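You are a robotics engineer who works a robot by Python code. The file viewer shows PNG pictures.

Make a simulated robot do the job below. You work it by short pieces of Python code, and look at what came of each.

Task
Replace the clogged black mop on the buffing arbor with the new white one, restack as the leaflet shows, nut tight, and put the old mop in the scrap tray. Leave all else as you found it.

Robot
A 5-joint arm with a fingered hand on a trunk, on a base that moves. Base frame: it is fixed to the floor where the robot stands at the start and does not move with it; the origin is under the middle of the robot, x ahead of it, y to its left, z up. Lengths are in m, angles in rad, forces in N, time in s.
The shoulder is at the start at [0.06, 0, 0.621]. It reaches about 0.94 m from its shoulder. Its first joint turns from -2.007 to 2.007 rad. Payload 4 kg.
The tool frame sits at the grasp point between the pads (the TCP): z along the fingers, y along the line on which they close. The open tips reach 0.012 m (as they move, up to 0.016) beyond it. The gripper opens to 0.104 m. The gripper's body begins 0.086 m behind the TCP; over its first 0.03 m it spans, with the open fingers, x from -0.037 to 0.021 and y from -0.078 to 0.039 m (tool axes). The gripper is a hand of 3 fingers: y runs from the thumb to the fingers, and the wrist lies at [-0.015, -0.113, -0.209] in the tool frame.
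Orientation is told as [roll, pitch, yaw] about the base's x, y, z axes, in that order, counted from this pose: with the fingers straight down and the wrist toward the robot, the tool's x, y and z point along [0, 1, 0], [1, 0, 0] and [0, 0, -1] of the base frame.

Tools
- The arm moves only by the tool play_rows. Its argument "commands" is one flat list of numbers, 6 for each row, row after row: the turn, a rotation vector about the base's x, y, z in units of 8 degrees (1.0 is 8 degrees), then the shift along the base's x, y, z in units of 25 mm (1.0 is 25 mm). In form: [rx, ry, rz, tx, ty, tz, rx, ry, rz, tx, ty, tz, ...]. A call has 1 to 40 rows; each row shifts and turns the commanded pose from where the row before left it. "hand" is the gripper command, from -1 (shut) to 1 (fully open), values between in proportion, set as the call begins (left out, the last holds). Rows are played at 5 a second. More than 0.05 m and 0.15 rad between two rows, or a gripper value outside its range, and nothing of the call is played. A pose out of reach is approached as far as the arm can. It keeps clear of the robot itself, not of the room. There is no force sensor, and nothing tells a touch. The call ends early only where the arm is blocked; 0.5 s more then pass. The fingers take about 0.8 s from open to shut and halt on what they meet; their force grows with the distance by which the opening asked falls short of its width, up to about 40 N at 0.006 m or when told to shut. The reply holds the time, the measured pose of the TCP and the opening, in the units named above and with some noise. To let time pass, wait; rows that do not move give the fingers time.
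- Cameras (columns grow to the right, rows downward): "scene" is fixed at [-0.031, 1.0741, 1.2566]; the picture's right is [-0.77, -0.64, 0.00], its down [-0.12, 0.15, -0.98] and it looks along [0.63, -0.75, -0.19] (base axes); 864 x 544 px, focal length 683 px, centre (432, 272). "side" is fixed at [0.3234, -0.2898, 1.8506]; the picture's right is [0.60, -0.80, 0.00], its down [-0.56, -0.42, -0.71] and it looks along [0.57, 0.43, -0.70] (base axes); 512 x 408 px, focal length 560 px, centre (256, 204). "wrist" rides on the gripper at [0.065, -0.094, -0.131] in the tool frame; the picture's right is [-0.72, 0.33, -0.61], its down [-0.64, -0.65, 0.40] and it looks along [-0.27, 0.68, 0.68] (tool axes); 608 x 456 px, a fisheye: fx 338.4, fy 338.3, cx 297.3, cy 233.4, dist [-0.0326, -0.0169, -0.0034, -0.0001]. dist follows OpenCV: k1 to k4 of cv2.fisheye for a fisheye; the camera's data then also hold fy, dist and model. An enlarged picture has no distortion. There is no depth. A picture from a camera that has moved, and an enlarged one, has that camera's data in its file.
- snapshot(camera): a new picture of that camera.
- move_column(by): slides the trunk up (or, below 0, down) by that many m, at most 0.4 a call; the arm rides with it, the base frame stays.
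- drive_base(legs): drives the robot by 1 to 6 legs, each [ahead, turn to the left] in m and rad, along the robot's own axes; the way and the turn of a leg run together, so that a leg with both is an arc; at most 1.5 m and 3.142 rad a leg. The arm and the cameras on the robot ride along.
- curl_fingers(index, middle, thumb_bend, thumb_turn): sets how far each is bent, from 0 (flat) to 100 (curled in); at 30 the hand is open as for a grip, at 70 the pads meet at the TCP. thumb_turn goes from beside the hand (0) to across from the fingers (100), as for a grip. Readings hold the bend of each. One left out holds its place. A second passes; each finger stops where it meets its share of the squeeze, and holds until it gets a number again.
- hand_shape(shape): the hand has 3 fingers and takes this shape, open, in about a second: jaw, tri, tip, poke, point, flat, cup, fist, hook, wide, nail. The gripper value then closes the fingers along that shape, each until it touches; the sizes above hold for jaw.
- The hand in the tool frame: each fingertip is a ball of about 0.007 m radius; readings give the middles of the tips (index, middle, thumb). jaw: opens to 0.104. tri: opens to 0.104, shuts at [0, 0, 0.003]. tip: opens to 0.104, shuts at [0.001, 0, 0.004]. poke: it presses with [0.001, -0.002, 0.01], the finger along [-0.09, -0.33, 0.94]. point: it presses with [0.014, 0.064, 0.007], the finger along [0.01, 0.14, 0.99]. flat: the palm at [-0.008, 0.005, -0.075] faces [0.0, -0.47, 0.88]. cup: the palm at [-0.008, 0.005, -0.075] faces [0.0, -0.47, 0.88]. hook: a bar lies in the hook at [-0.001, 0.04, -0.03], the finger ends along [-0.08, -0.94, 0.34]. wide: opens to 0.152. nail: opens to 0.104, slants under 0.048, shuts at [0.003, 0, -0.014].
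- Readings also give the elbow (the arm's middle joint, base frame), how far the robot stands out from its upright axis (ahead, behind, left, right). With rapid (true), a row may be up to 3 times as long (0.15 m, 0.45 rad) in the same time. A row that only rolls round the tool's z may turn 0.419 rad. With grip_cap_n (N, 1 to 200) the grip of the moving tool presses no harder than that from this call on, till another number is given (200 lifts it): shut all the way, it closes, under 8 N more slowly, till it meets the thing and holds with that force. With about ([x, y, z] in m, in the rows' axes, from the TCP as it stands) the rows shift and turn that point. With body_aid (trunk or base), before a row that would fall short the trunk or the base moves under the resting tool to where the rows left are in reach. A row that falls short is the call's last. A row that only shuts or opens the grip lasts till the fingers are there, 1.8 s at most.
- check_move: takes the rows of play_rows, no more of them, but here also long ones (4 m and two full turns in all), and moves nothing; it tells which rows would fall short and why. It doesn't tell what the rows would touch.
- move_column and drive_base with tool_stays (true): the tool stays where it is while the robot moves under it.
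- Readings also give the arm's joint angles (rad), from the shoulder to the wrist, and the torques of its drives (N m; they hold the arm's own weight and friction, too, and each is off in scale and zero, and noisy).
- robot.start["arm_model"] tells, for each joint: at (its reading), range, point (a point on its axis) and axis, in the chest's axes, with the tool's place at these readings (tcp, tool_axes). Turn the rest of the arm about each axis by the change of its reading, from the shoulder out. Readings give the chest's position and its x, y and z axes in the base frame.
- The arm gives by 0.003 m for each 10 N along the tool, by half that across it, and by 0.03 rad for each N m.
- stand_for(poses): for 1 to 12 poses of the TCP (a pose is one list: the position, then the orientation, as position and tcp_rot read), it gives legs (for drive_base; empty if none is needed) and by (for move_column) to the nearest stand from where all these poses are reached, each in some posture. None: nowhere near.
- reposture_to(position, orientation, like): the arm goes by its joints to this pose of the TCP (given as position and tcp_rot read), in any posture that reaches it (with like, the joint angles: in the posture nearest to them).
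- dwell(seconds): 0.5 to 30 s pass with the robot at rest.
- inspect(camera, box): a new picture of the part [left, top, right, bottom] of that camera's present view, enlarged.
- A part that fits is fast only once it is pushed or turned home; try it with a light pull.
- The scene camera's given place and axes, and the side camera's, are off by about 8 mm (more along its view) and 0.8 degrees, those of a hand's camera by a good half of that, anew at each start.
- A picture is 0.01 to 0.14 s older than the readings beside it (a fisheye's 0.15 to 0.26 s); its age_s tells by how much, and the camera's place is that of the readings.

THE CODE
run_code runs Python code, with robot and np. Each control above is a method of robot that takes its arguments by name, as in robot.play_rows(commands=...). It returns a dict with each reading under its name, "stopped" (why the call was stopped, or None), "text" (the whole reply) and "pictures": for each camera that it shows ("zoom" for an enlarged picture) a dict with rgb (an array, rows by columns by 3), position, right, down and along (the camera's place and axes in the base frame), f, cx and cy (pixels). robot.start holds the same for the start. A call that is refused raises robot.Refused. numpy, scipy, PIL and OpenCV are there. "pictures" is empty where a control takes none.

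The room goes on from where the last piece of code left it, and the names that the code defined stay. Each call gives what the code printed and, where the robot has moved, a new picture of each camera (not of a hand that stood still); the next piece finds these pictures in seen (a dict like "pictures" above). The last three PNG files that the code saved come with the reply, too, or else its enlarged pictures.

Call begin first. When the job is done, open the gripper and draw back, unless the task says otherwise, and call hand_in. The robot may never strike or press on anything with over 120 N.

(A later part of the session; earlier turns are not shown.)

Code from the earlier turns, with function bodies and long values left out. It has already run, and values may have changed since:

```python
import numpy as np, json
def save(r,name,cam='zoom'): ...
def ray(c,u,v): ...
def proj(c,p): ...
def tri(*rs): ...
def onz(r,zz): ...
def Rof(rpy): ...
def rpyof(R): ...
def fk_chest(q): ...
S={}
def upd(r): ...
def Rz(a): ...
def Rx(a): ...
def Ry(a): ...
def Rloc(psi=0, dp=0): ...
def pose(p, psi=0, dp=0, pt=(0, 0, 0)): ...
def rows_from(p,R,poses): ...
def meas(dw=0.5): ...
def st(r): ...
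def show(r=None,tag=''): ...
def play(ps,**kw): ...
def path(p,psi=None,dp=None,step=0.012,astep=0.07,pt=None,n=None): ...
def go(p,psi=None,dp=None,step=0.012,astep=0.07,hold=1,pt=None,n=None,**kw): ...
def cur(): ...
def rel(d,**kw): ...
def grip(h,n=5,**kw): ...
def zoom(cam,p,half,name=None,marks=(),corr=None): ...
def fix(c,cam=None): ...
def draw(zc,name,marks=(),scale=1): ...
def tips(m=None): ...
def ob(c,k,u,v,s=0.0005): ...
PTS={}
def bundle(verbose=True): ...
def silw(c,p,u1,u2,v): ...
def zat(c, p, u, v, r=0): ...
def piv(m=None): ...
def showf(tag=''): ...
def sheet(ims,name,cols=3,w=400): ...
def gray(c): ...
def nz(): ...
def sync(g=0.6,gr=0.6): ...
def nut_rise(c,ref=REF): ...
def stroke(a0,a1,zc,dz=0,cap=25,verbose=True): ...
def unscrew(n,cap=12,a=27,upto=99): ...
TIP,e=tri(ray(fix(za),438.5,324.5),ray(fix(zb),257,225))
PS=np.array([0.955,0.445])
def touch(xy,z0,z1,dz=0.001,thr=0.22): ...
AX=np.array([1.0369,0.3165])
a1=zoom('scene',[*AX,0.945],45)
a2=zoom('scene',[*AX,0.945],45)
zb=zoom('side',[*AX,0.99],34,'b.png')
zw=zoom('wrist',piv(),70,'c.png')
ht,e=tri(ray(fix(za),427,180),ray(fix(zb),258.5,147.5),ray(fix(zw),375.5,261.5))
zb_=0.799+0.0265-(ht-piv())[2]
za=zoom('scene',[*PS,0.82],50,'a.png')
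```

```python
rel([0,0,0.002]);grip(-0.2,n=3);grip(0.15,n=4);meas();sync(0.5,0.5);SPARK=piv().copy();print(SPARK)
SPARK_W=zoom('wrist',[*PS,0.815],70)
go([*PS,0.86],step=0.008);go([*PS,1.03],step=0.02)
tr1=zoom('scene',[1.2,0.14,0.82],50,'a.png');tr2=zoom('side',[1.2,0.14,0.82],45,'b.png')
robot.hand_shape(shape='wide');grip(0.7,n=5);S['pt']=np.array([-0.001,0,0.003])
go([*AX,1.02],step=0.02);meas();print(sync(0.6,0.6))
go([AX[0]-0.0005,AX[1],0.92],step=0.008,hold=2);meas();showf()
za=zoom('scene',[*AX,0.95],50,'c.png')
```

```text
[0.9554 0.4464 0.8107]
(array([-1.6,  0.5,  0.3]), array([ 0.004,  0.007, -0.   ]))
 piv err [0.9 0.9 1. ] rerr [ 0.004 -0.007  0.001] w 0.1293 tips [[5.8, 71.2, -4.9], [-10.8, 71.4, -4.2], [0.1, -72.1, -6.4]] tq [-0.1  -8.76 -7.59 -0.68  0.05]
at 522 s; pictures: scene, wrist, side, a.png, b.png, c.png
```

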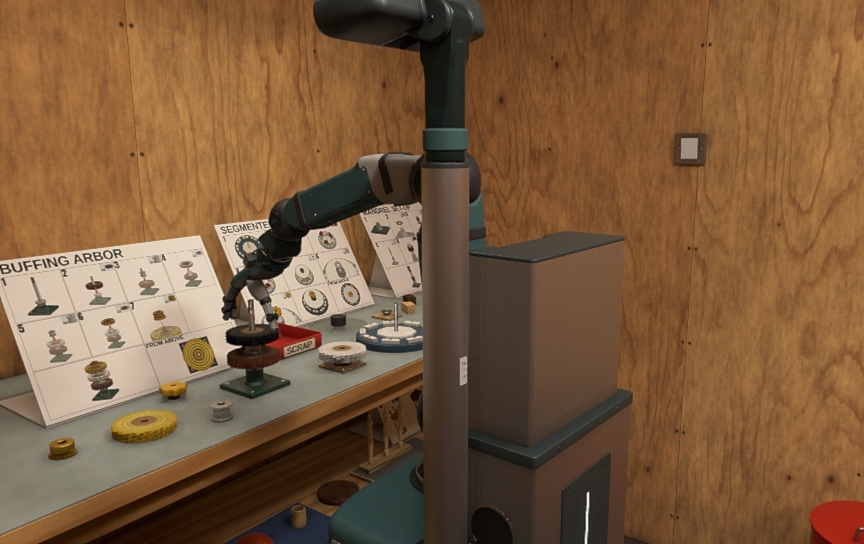

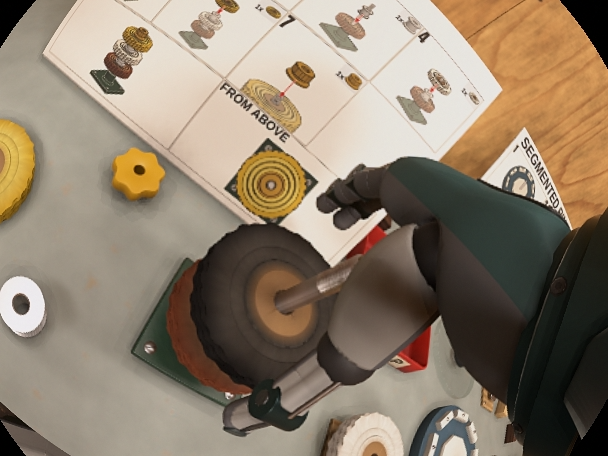

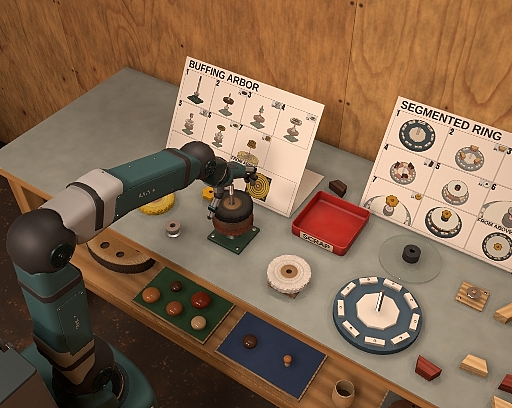

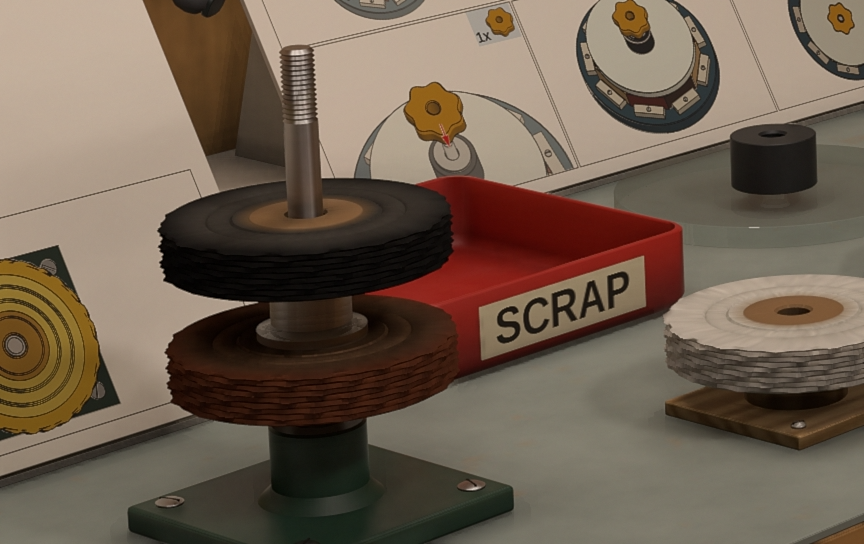

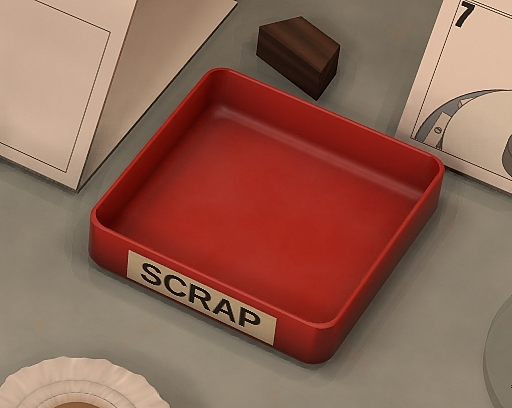

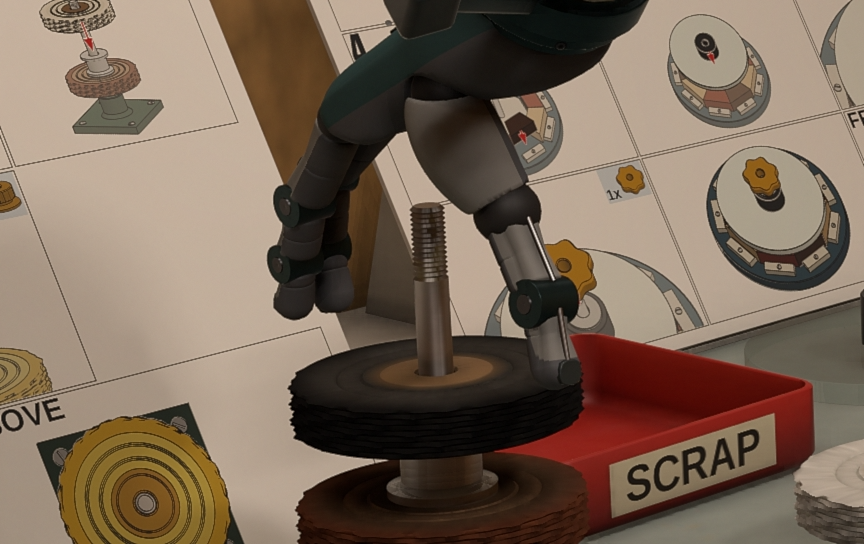

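```python
rim,e=tri(ray(fix(tr1),462,177),ray(fix(tr2),442,163));print(rim,e)
TC=[onz(ray(fix(tr2),u,v),rim[2]) for u,v in [(91,214),(218,68),(444,164),(328,328)]];print(TC,np.mean(TC,0))
sync(0.5,0.5)
go([AX[0]-0.0005,AX[1],0.9055],step=0.005,hold=2);showf('open')
grip(-1,n=9,grip_cap_n=12);showf('grip')
a1=zoom('scene',[*AX,0.94],50)
rel([0,0,0.006],step=0.002,hold=2);showf('lift')
a2=zoom('scene',[*AX,0.94],50)
sheet([a1,a2],'a.png',cols=1,w=864);zb=zoom('side',[*AX,0.945],40,'b.png')
```

```text
[1.2749 0.0664 0.8348] [0.0007, 0.0007]
[array([1.1283, 0.2033, 0.8348]), array([1.2673, 0.2084, 0.8348]), array([1.2757, 0.0656, 0.8348]), array([1.1338, 0.0572, 0.8348])] [1.2013 0.1336 0.8348]
open piv err [-1.1  1.1  1.3] rerr [ 0.002 -0.002  0.002] w 0.1293 tips [[5.8, 71.2, -4.9], [-10.8, 71.4, -4.2], [0.1, -72.1, -6.4]] tq [-0.02 -8.97 -7.37 -0.64  0.05]
grip piv err [-1.3  1.1  1.7] rerr [ 0.002 -0.001 -0.   ] w 0.0937 tips [[6.5, 54.4, 4.0], [-11.2, 53.7, 4.3], [-0.2, -54.5, 2.4]] tq [-0.04 -8.28 -7.08 -0.66  0.05]
lift piv err [-1.4 -0.1  0.9] rerr [ 0.002 -0.001  0.002] w 0.0937 tips [[6.5, 54.4, 4.0], [-11.2, 53.7, 4.3], [-0.2, -54.5, 2.4]] tq [ 0.01 -9.41 -7.55 -0.74  0.02]
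at 528 s; pictures: scene, wrist, side, a.png, b.png
```

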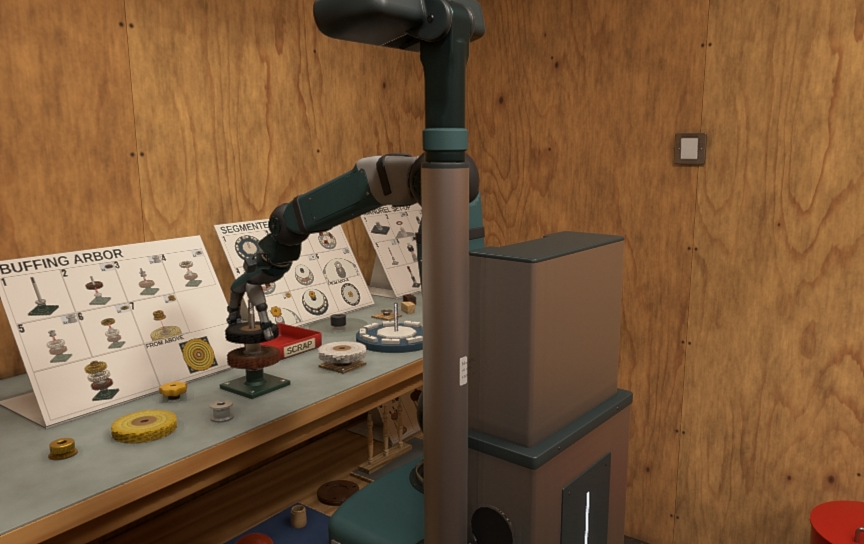

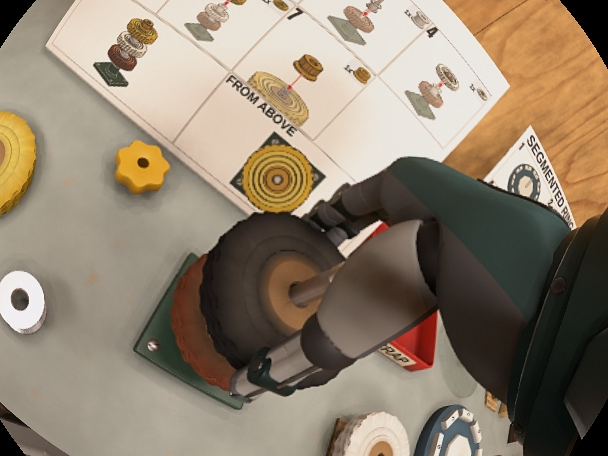

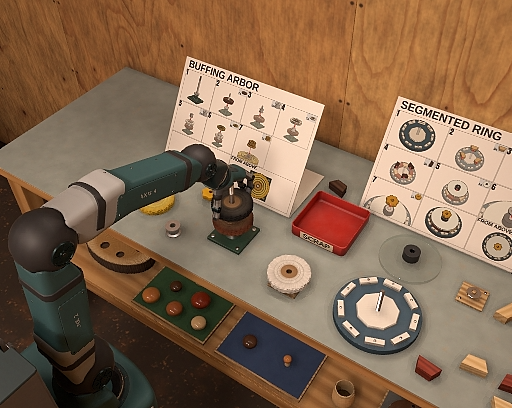

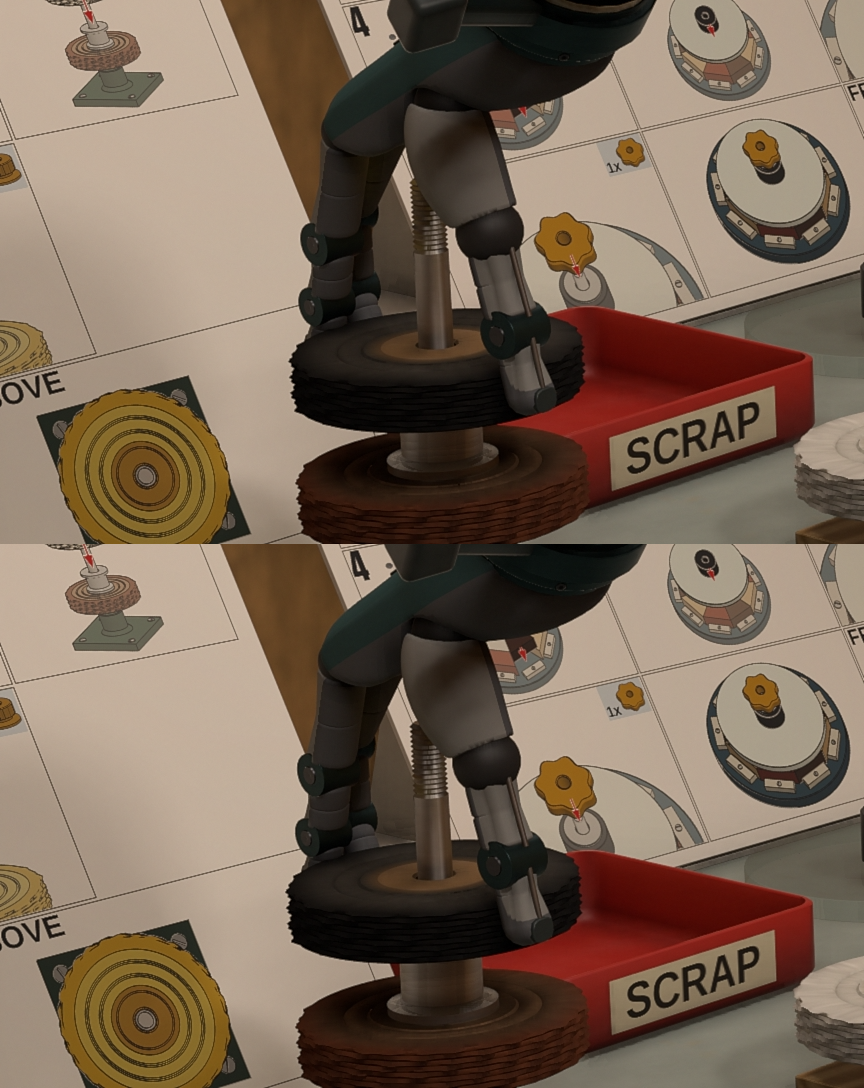

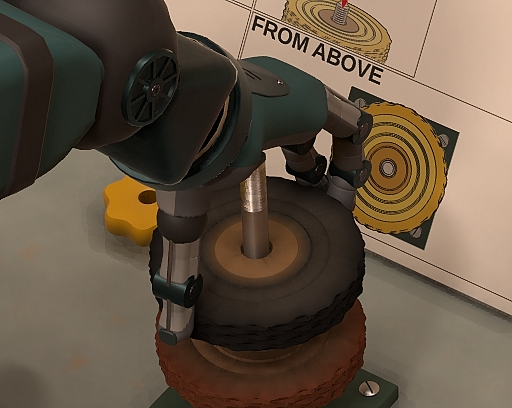

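```python
for k in range(4):
    rel([0,0,0.02],step=0.003,hold=1);showf('lift')
rel([0,0,0.02],step=0.006,hold=2);meas();showf('lift')
TR=np.array([1.2015,0.1336])
go([1.08,0.20,1.02],step=0.014);go([*TR,1.0],step=0.014);go([*TR,0.86],step=0.012);meas();print(sync(0.6,0.6));go([*TR,0.855]);T=tips()
za=zoom('scene',[*TR,0.85],50,'a.png');zb=zoom('side',[*TR,0.84],45,'b.png',[[*t[:2],0.835] for t in T]);zw=zoom('wrist',piv(),130,'c.png',TC)
```

```text
lift piv err [-0.3  0.4  1.2] rerr [ 0.002 -0.001 -0.   ] w 0.0931 tips [[6.5, 54.4, 4.0], [-11.2, 53.7, 4.3], [-0.2, -54.5, 2.4]] tq [-0.43 -8.49 -8.   -0.71  0.07]
lift piv err [-1.1  0.4  3.2] rerr [-0.    -0.001 -0.   ] w 0.0948 tips [[6.5, 54.4, 4.0], [-11.2, 53.7, 4.3], [0.0, -54.9, 2.4]] tq [-0.09 -8.23 -7.56 -0.84  0.07]
lift piv err [-0.2 -0.3  1.2] rerr [ 0.002 -0.002 -0.   ] w 0.0958 tips [[6.5, 54.4, 4.0], [-11.2, 53.7, 4.3], [0.0, -54.9, 2.4]] tq [-0.1  -8.81 -8.01 -0.68  0.05]
lift piv err [0.7 0.5 2.4] rerr [ 0.002 -0.001 -0.   ] w 0.0952 tips [[5.9, 54.2, 4.2], [-10.8, 53.3, 4.4], [0.0, -54.9, 2.4]] tq [-0.17 -8.71 -8.03 -0.72  0.06]
lift piv err [-0.5 -0.3  1.4] rerr [ 0.002 -0.001 -0.   ] w 0.0941 tips [[6.1, 55.1, 4.1], [-10.8, 53.3, 4.4], [0.4, -55.3, 3.2]] tq [-0.08 -8.59 -7.86 -0.76  0.05]
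(array([-0.7,  3.3,  0.7]), array([-0.001, -0.001,  0.004]))
at 546 s; pictures: scene, wrist, side, a.png, b.png, c.png
```

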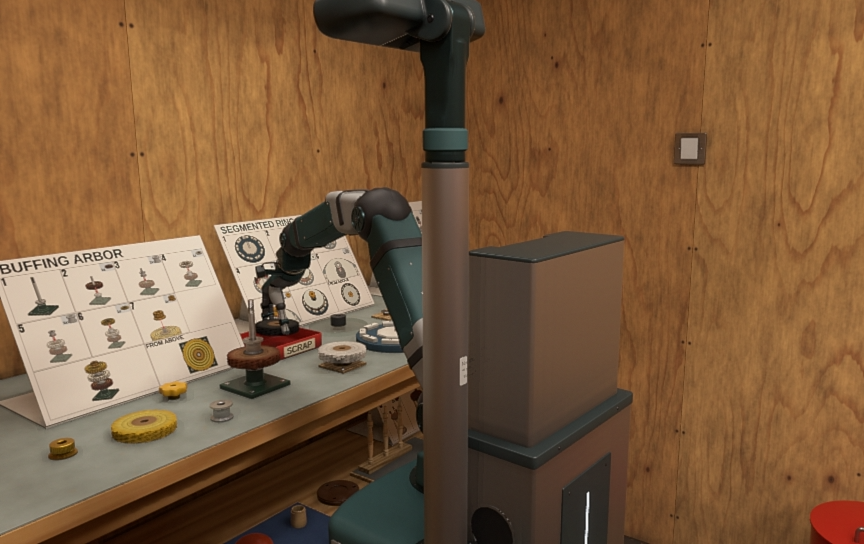

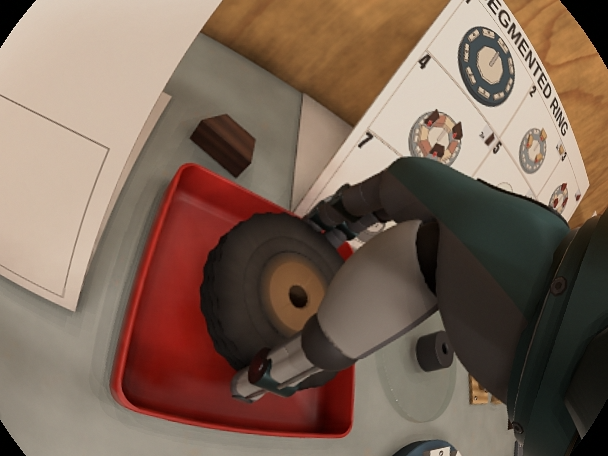

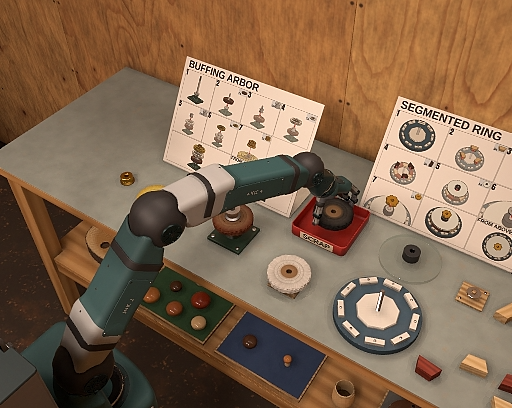

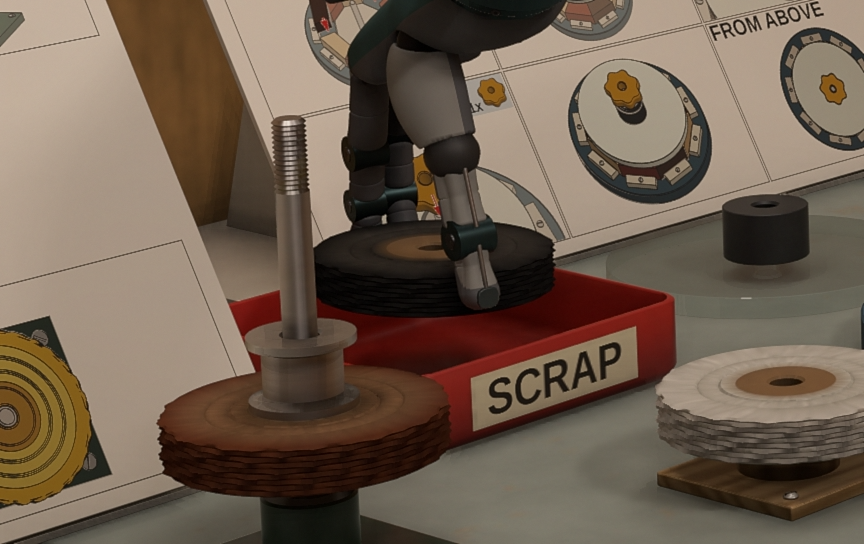

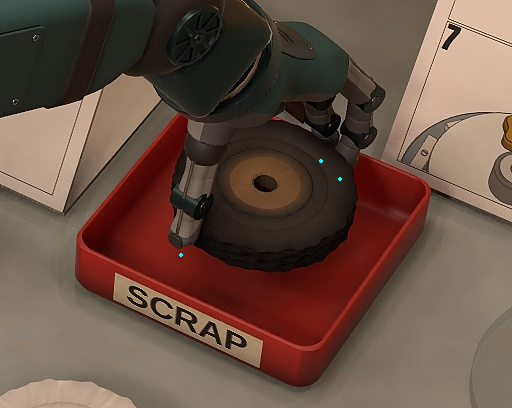

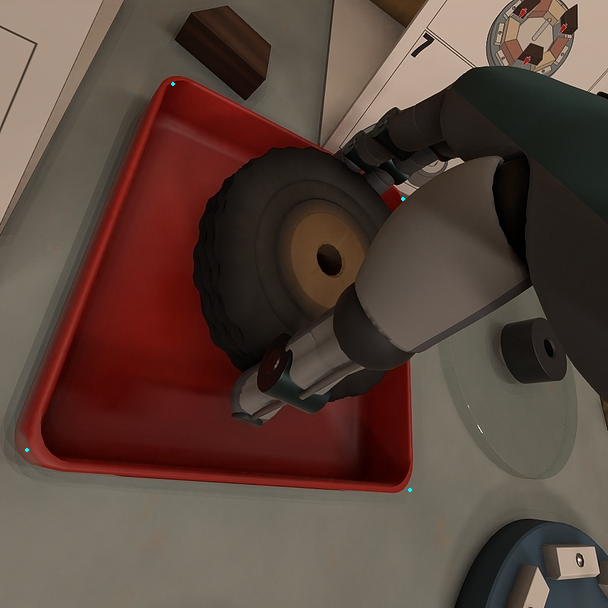

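```python
go([*TR,0.835],step=0.005,hold=2);showf();go([*TR,0.822],step=0.004,hold=2);showf()
touch(TR,0.818,0.809,thr=0.22)
zb=zoom('side',[*TR,0.83],45,'b.png')
```

```text
piv err [ 1.6 -1.1  0.3] rerr [ 0.004 -0.004 -0.003] w 0.095 tips [[6.1, 55.1, 4.1], [-10.8, 53.3, 4.4], [0.4, -54.8, 2.5]] tq [ -0.13 -18.27  -7.65  -0.72   0.06]
 piv err [ 0.1 -0.5  1. ] rerr [ 0.004 -0.004 -0.003] w 0.095 tips [[6.1, 55.1, 4.1], [-10.8, 53.3, 4.4], [0.4, -54.8, 2.5]] tq [ -0.06 -18.69  -7.56  -0.71   0.05]
z 0.818 0.8193 [-18.37  -7.58  -0.76]
z 0.817 0.816 [-0.06  0.09  0.04  0.  ]
z 0.816 0.8162 [0.15 1.19 0.2  0.24]
at 552 s; pictures: scene, wrist, side, b.png
```

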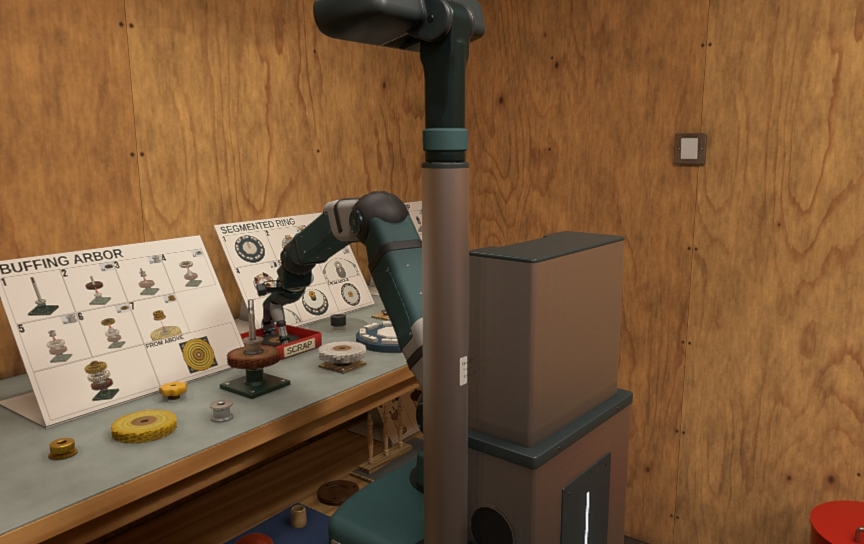

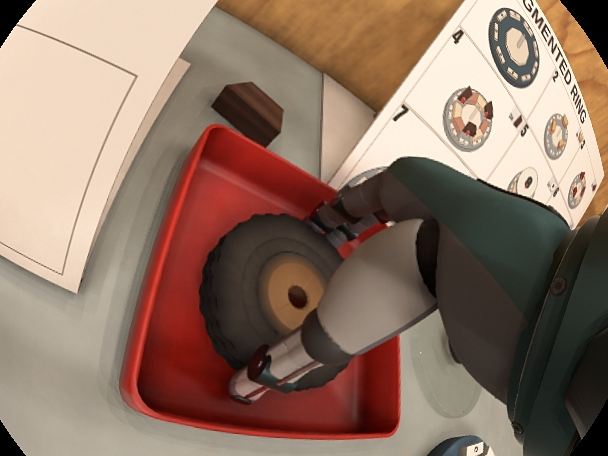

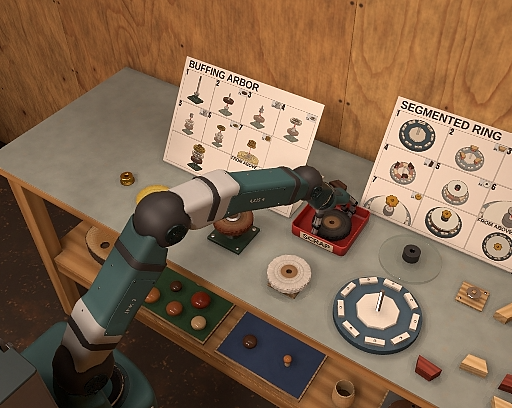

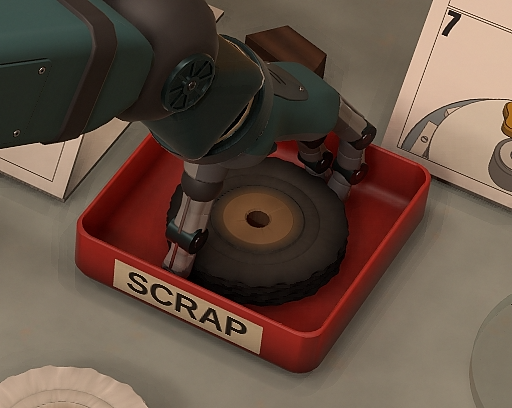

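```python
touch(TR,0.8155,0.8125,thr=0.3)
grip(0.42,n=5);showf('open')
go([*TR,0.86],step=0.005);showf();go([*TR,0.93],step=0.014)
grip(0.7,n=2)
W=PTS['white'].copy()
go([1.10,0.128,0.95],step=0.014);go([W[0],W[1],0.90],step=0.014);meas();print(sync(0.6,0.6))
za=zoom('scene',W,45,'a.png',[W]);zb=zoom('side',[1.1,0.13,0.83],70,'b.png',[W]);zw=zoom('wrist',W,90,'c.png',[W])
```

```text
z 0.8155 0.8159 [-17.74  -7.26  -0.6 ]
z 0.8145 0.8153 [0.22 0.97 0.3  0.12]
z 0.8135 0.8154 [-0.23  1.92  0.94  0.37]
open piv err [0.1 0.5 1.4] rerr [ 0.004 -0.004 -0.003] w 0.1057 tips [[5.7, 60.1, 1.9], [-11.4, 60.3, 3.1], [0.3, -61.6, 0.6]] tq [ -0.01 -17.9   -7.45  -0.68   0.07]
 piv err [-0.1 -0.6  1.1] rerr [ 0.004 -0.004 -0.003] w 0.1057 tips [[5.5, 61.4, 1.6], [-11.4, 60.3, 3.1], [0.3, -61.6, 0.6]] tq [ -0.1  -17.33  -7.6   -0.66   0.07]
(array([-2.1, -1.1,  0.5]), array([ 0.   , -0.002, -0.006]))
at 566 s; pictures: scene, wrist, side, a.png, b.png, c.png
```

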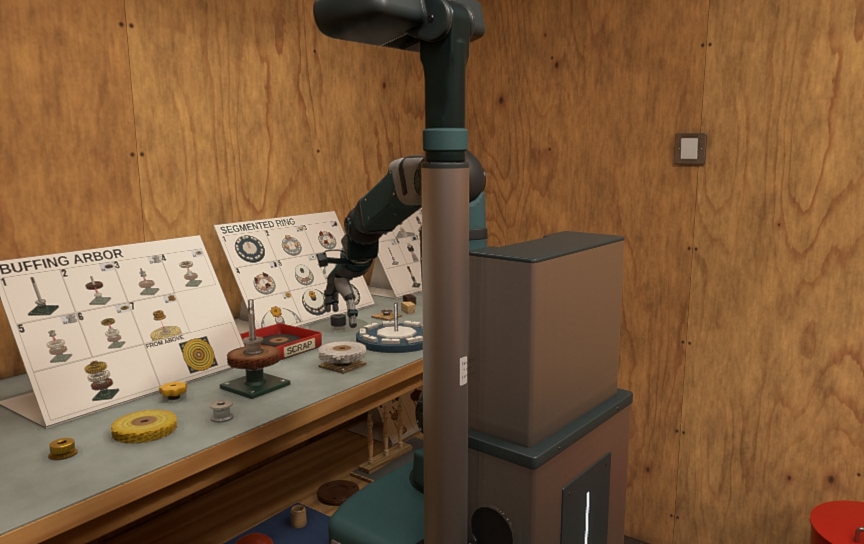

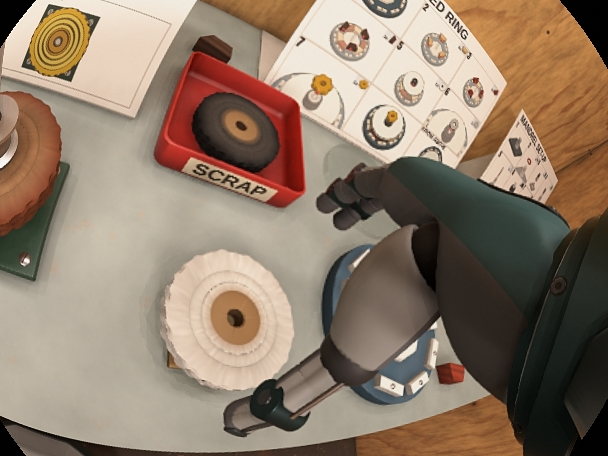

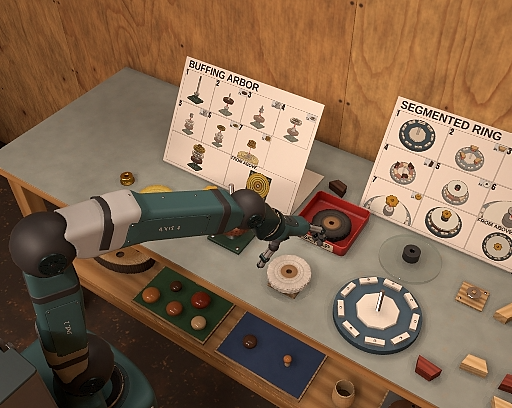

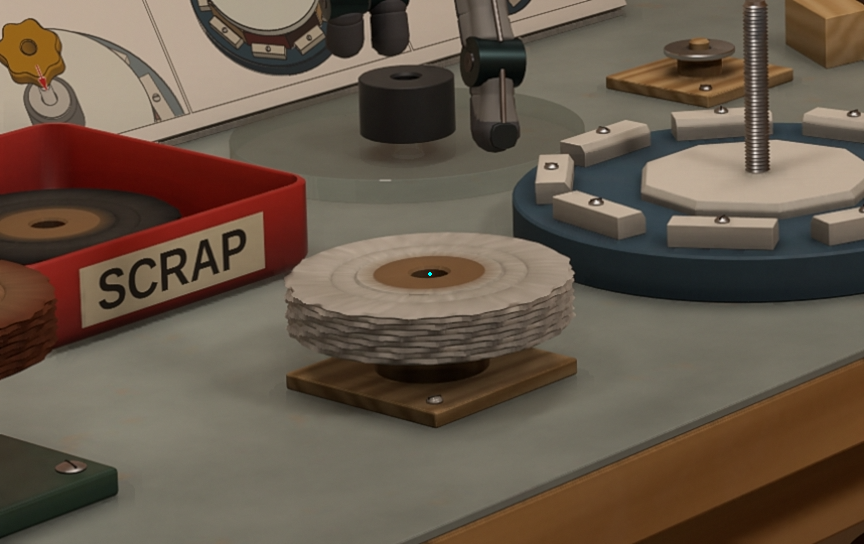

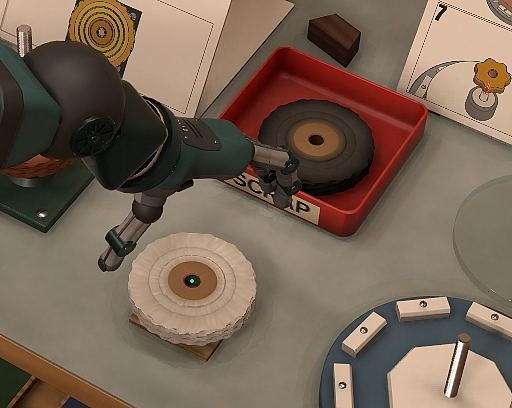

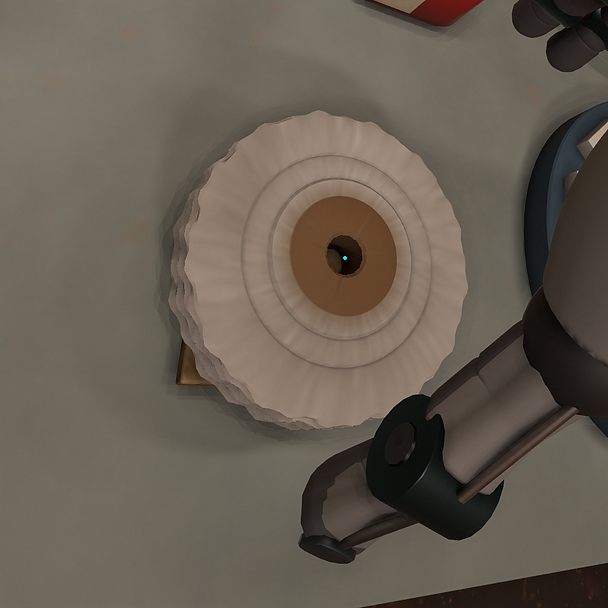

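```python
WX=W[:2]+np.array([0.0003,0.0003])
go([*WX,0.85],step=0.01);meas();sync(0.5,0.5);go([*WX,0.8325],step=0.006,hold=2);showf('open')
grip(-1,n=9,grip_cap_n=12);showf('grip')
a1=zoom('scene',[*WX,0.85],50)
rel([0,0,0.016],step=0.002,hold=2);showf('lift')
rel([0,0,0.02],step=0.005,hold=2);showf('lift')
a2=zoom('scene',[*WX,0.85],50)
sheet([a1,a2],'a.png',cols=1,w=864)
```

```text
open piv err [0.5 1.3 0. ] rerr [-0.001  0.     0.003] w 0.1299 tips [[5.1, 71.4, -5.1], [-11.2, 72.7, -3.7], [0.7, -71.7, -5.6]] tq [ 0.11 -9.24 -6.83 -0.75  0.03]
grip piv err [-0.7  1.2  1. ] rerr [-0.001  0.     0.003] w 0.0921 tips [[5.6, 52.9, 4.2], [-10.8, 51.5, 4.4], [0.4, -57.3, 2.0]] tq [ 0.25 -9.25 -6.36 -0.49  0.02]
lift piv err [-0.3 -0.3  0.1] rerr [-0.001  0.     0.003] w 0.0921 tips [[5.6, 52.9, 4.2], [-10.8, 51.5, 4.4], [0.4, -57.3, 2.0]] tq [-0.02 -9.57 -7.19 -0.8   0.05]
lift piv err [-0.7 -0.6  0.8] rerr [-0.001  0.     0.003] w 0.092 tips [[5.6, 52.9, 4.2], [-10.8, 51.5, 4.4], [0.4, -57.3, 2.0]] tq [-0.12 -8.96 -7.48 -0.79  0.06]
at 577 s; pictures: scene, wrist, side, a.png
```

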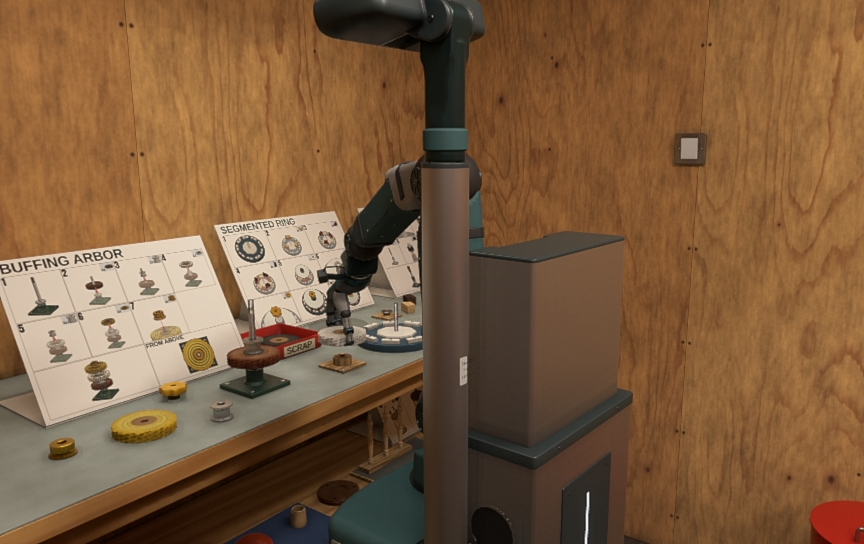

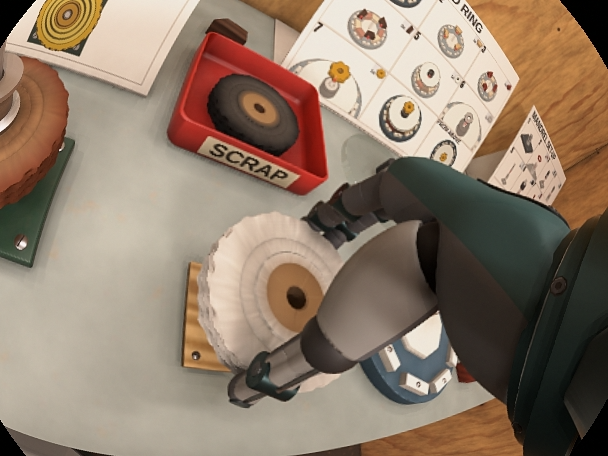

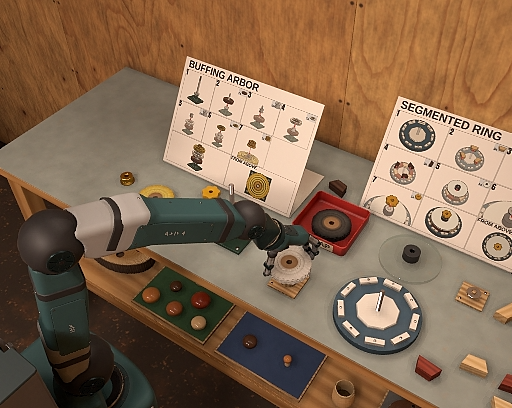

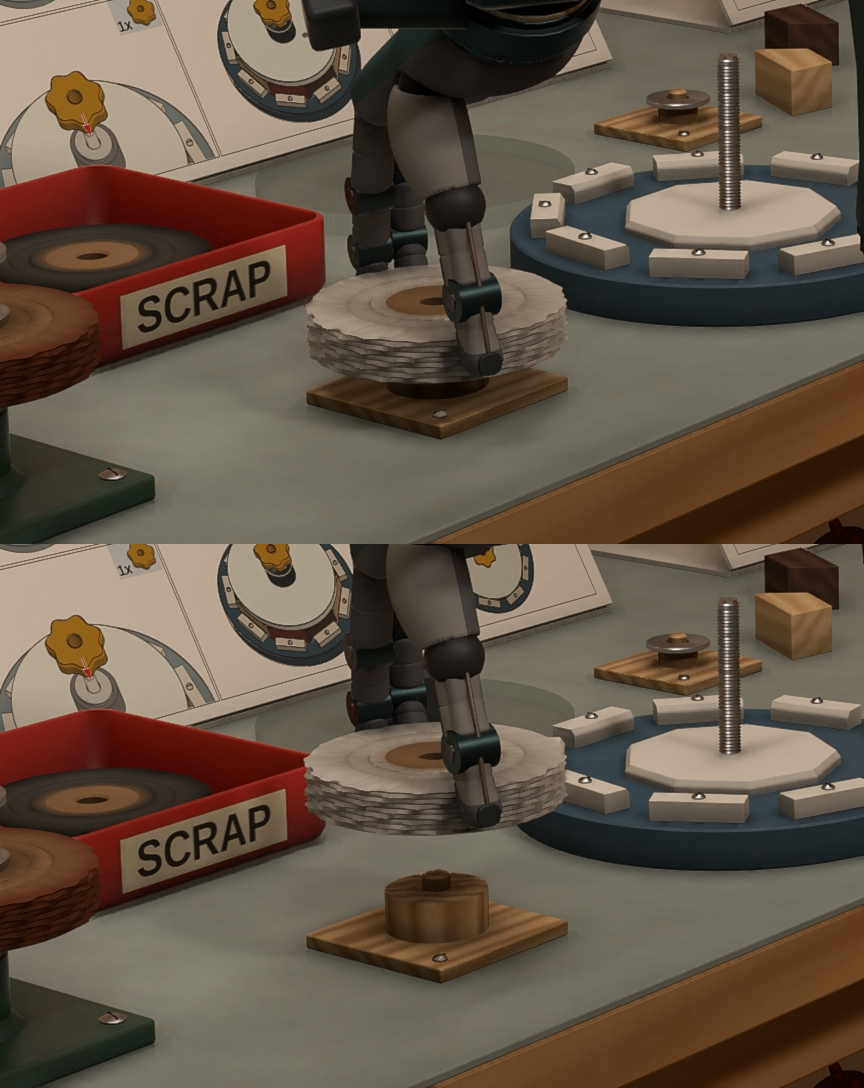

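```python
go([*WX,1.01],step=0.016);go([AX[0]+0.002,AX[1],1.01],step=0.014);meas();print(sync(0.6,0.6))
go([AX[0]+0.002,AX[1],0.991],step=0.006,hold=2);meas();showf()
def look3(zc=0.99,marks=()):
    a=zoom('scene',[*AX,zc],45);b=zoom('side',[*AX,zc],34);w=zoom('wrist',[*AX,zc+0.005],60)
    draw(a,'a.png',marks);draw(b,'b.png',marks,scale=1.5);draw(w,'c.png',marks)
    return a,b,w
za,zb,zw=look3(marks=[[TIP[0],TIP[1],0.9965]])
```

```text
(array([2.8, 0.5, 1.4]), array([-0.001,  0.003,  0.004]))
 piv err [0.2 0.3 0.2] rerr [-0.001  0.003  0.004] w 0.093 tips [[4.7, 53.0, 5.5], [-11.5, 50.5, 4.2], [0.7, -58.2, 2.1]] tq [-0.08 -8.77 -7.92 -0.74  0.06]
at 585 s; pictures: scene, wrist, side, a.png, b.png, c.png
```

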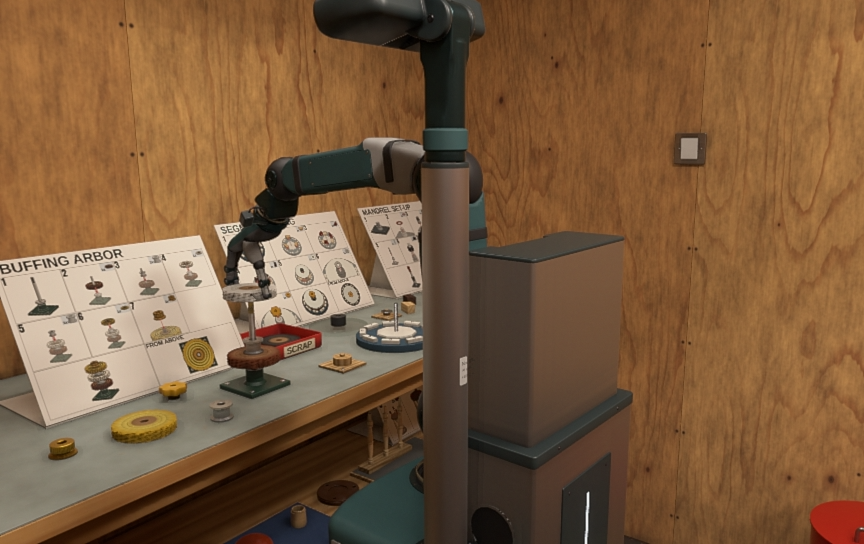

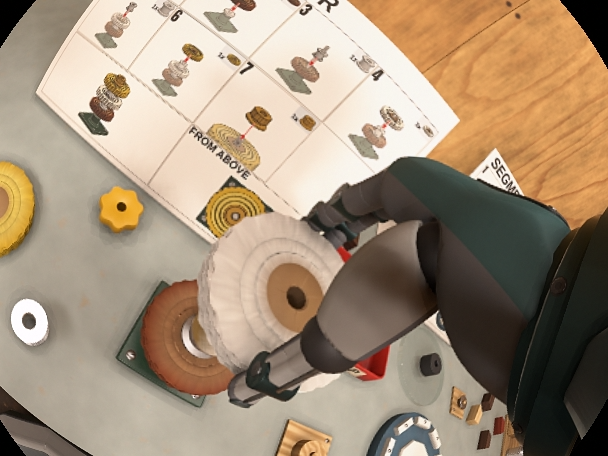

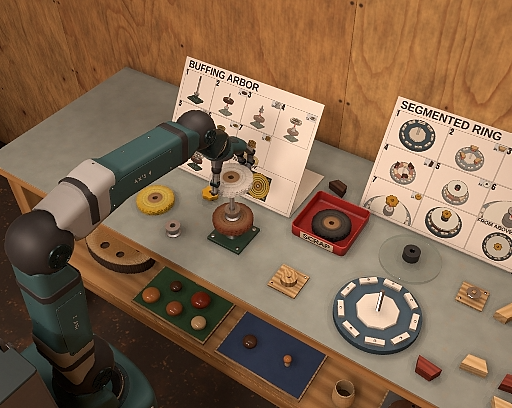

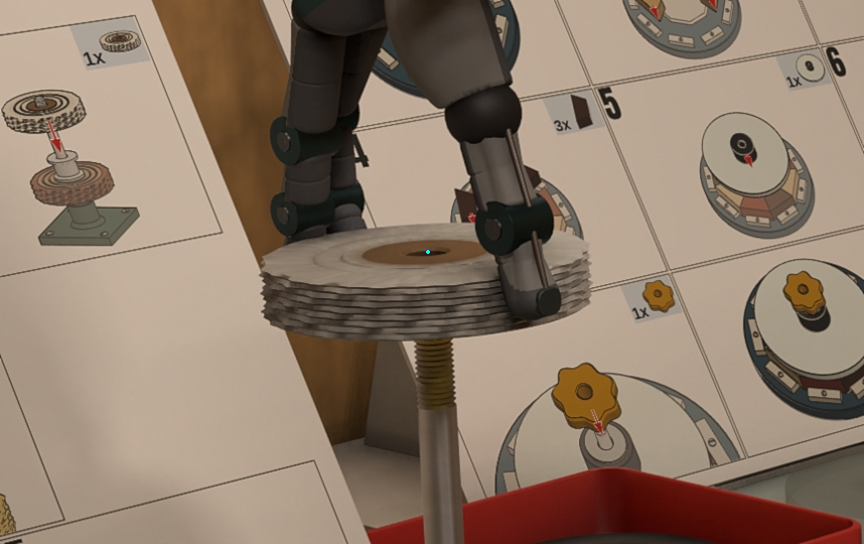

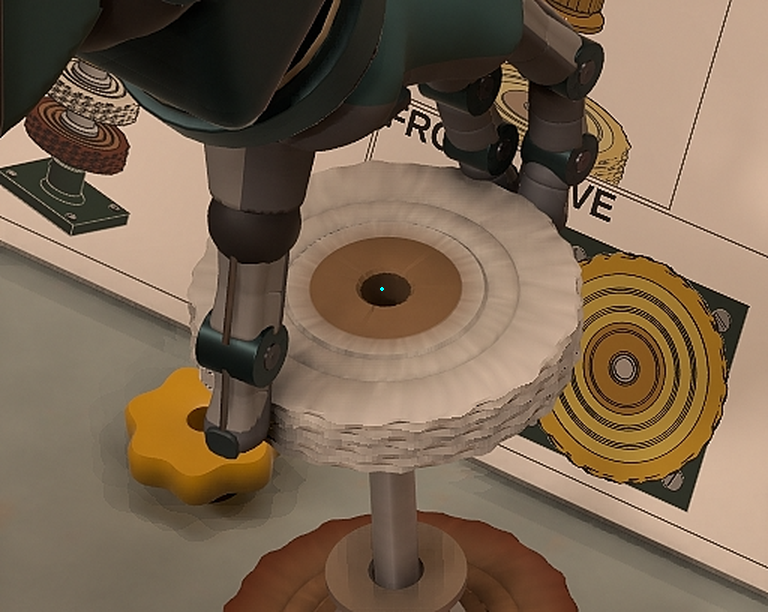

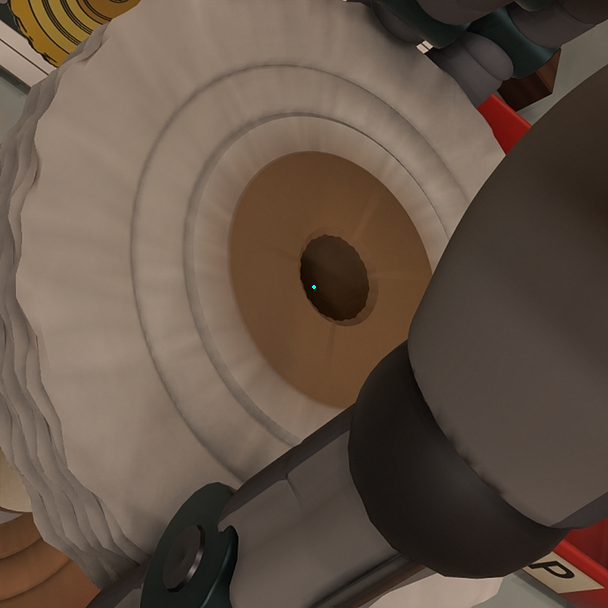

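```python
ht,e=tri(ray(fix(za),426,252),ray(fix(zb),386/1.5,288/1.5));print(ht,e,ht-TIP,ht-piv())
XY=cur()[:2]-(ht-TIP)[:2];print(XY)
def slide(xy,z0,z1,dz,thr=0.3,t0=None):
    go([*xy,z0],step=0.004,hold=2)
    if t0 is None: t0=meas()['tq']
    S['t0']=t0
    for zz in np.arange(z0-dz,z1-1e-6,-dz):
        go([*xy,zz],hold=1,step=0.002);m=st(S['r']);d=m['tq']-t0
        print('z',round(zz,4),np.round((piv()-cur())*1000,1),np.round(d[[0,1,3,5]],2))
        if abs(d[5])>thr or d[3]>1.3 or abs(d[0])>1.5: print('contact');return zz
slide(XY,0.989,0.969,0.002)
za,zb,zw=look3(0.98)
```

```text
[1.0381 0.3163 0.9962] [0.0001, 0.0001] [ 0.0014 -0.0002  0.0229] [-0.001  -0.0005  0.005 ]
[1.0375 0.3167]
z 0.987 [-0.1 -0.7 -0.1] [ 0.02 -0.01  0.1  -0.09]
z 0.985 [ 0.1 -0.2 -1.2] [-0.08  0.01  0.17 -0.08]
z 0.983 [-0.   1.1 -1.4] [-0.02 -0.01  0.22 -0.07]
z 0.981 [ 0.2 -0.  -1.9] [-0.18  0.01  0.21 -0.1 ]
z 0.979 [-0.8 -0.  -1.7] [-0.17 -0.16  0.29 -0.09]
z 0.977 [ 0.2 -0.  -0.7] [-0.16 -0.01  0.4  -0.1 ]
z 0.975 [ 0.3 -1.6 -0.3] [ 0.03 -0.25 -0.12 -0.01]
z 0.973 [-1.  -0.3 -2.4] [ 0.11  0.06  0.29 -0.11]
z 0.971 [-0.2 -0.7 -0.5] [ 0.05 -0.3   0.03 -0.01]
z 0.969 [-0.6  1.6 -0.5] [ 0.02 -0.08  0.32 -0.07]
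at 593 s; pictures: scene, wrist, side, a.png, b.png, c.png
```

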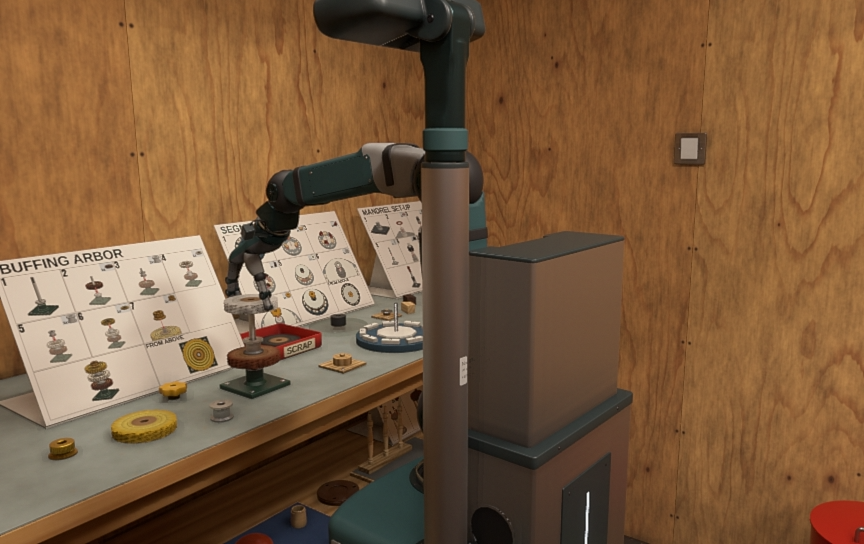

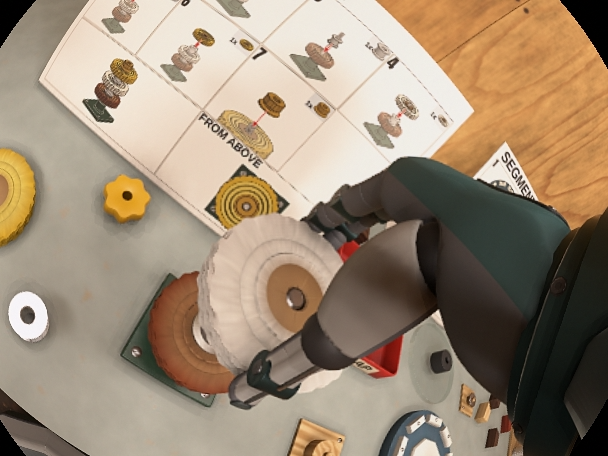

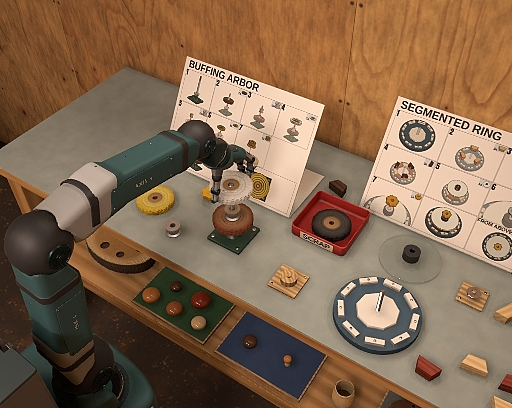

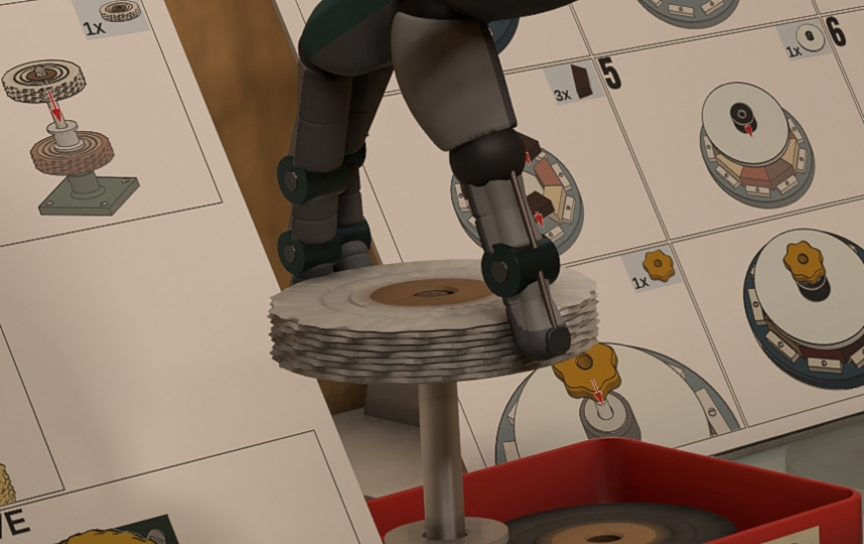

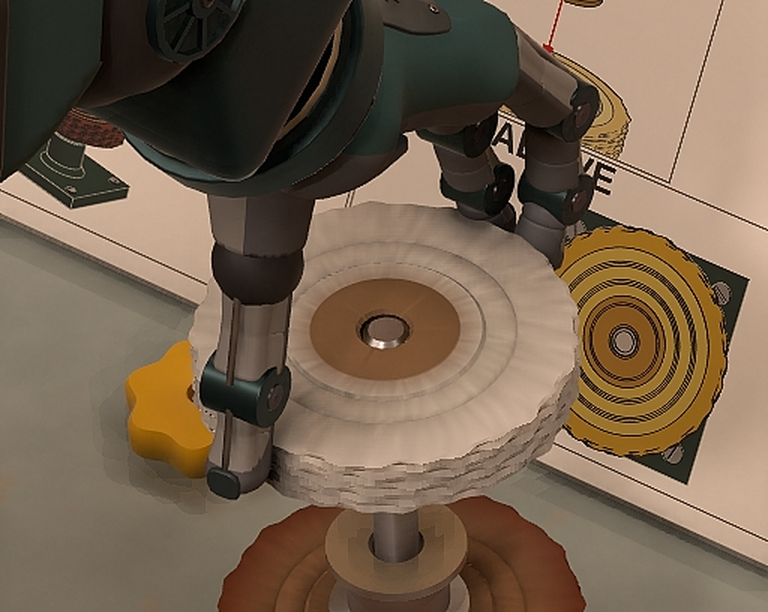

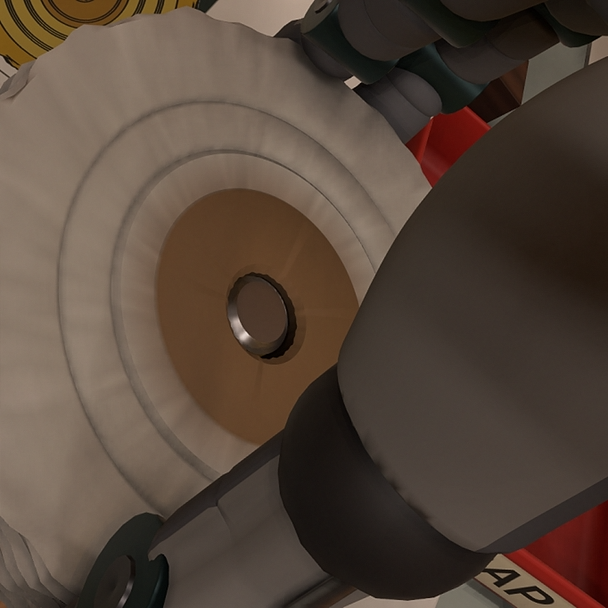

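```python
r_=slide(XY,0.965,0.915,0.005,thr=0.4,t0=S['t0'])
if r_ is None: r_=slide(XY,0.913,0.904,0.001,thr=0.25)
za=zoom('scene',[*AX,0.93],50,'a.png')
```

```text
z 0.96 [-1.6 -0.4 -0.7] [ 0.02 -0.14  0.28 -0.08]
z 0.955 [ 0.6  0.2 -1.5] [-0.08  0.05  0.37 -0.04]
z 0.95 [ 0.8 -0.6 -0.9] [-0.12 -0.84  0.26 -0.09]
z 0.945 [ 0.9 -0.3 -0.4] [0.68 0.49 0.77 0.37]
z 0.94 [-1.  -0.6 -1. ] [ 1.11 -0.38  1.05  0.48]
contact
at 599 s; pictures: scene, wrist, side, a.png
```

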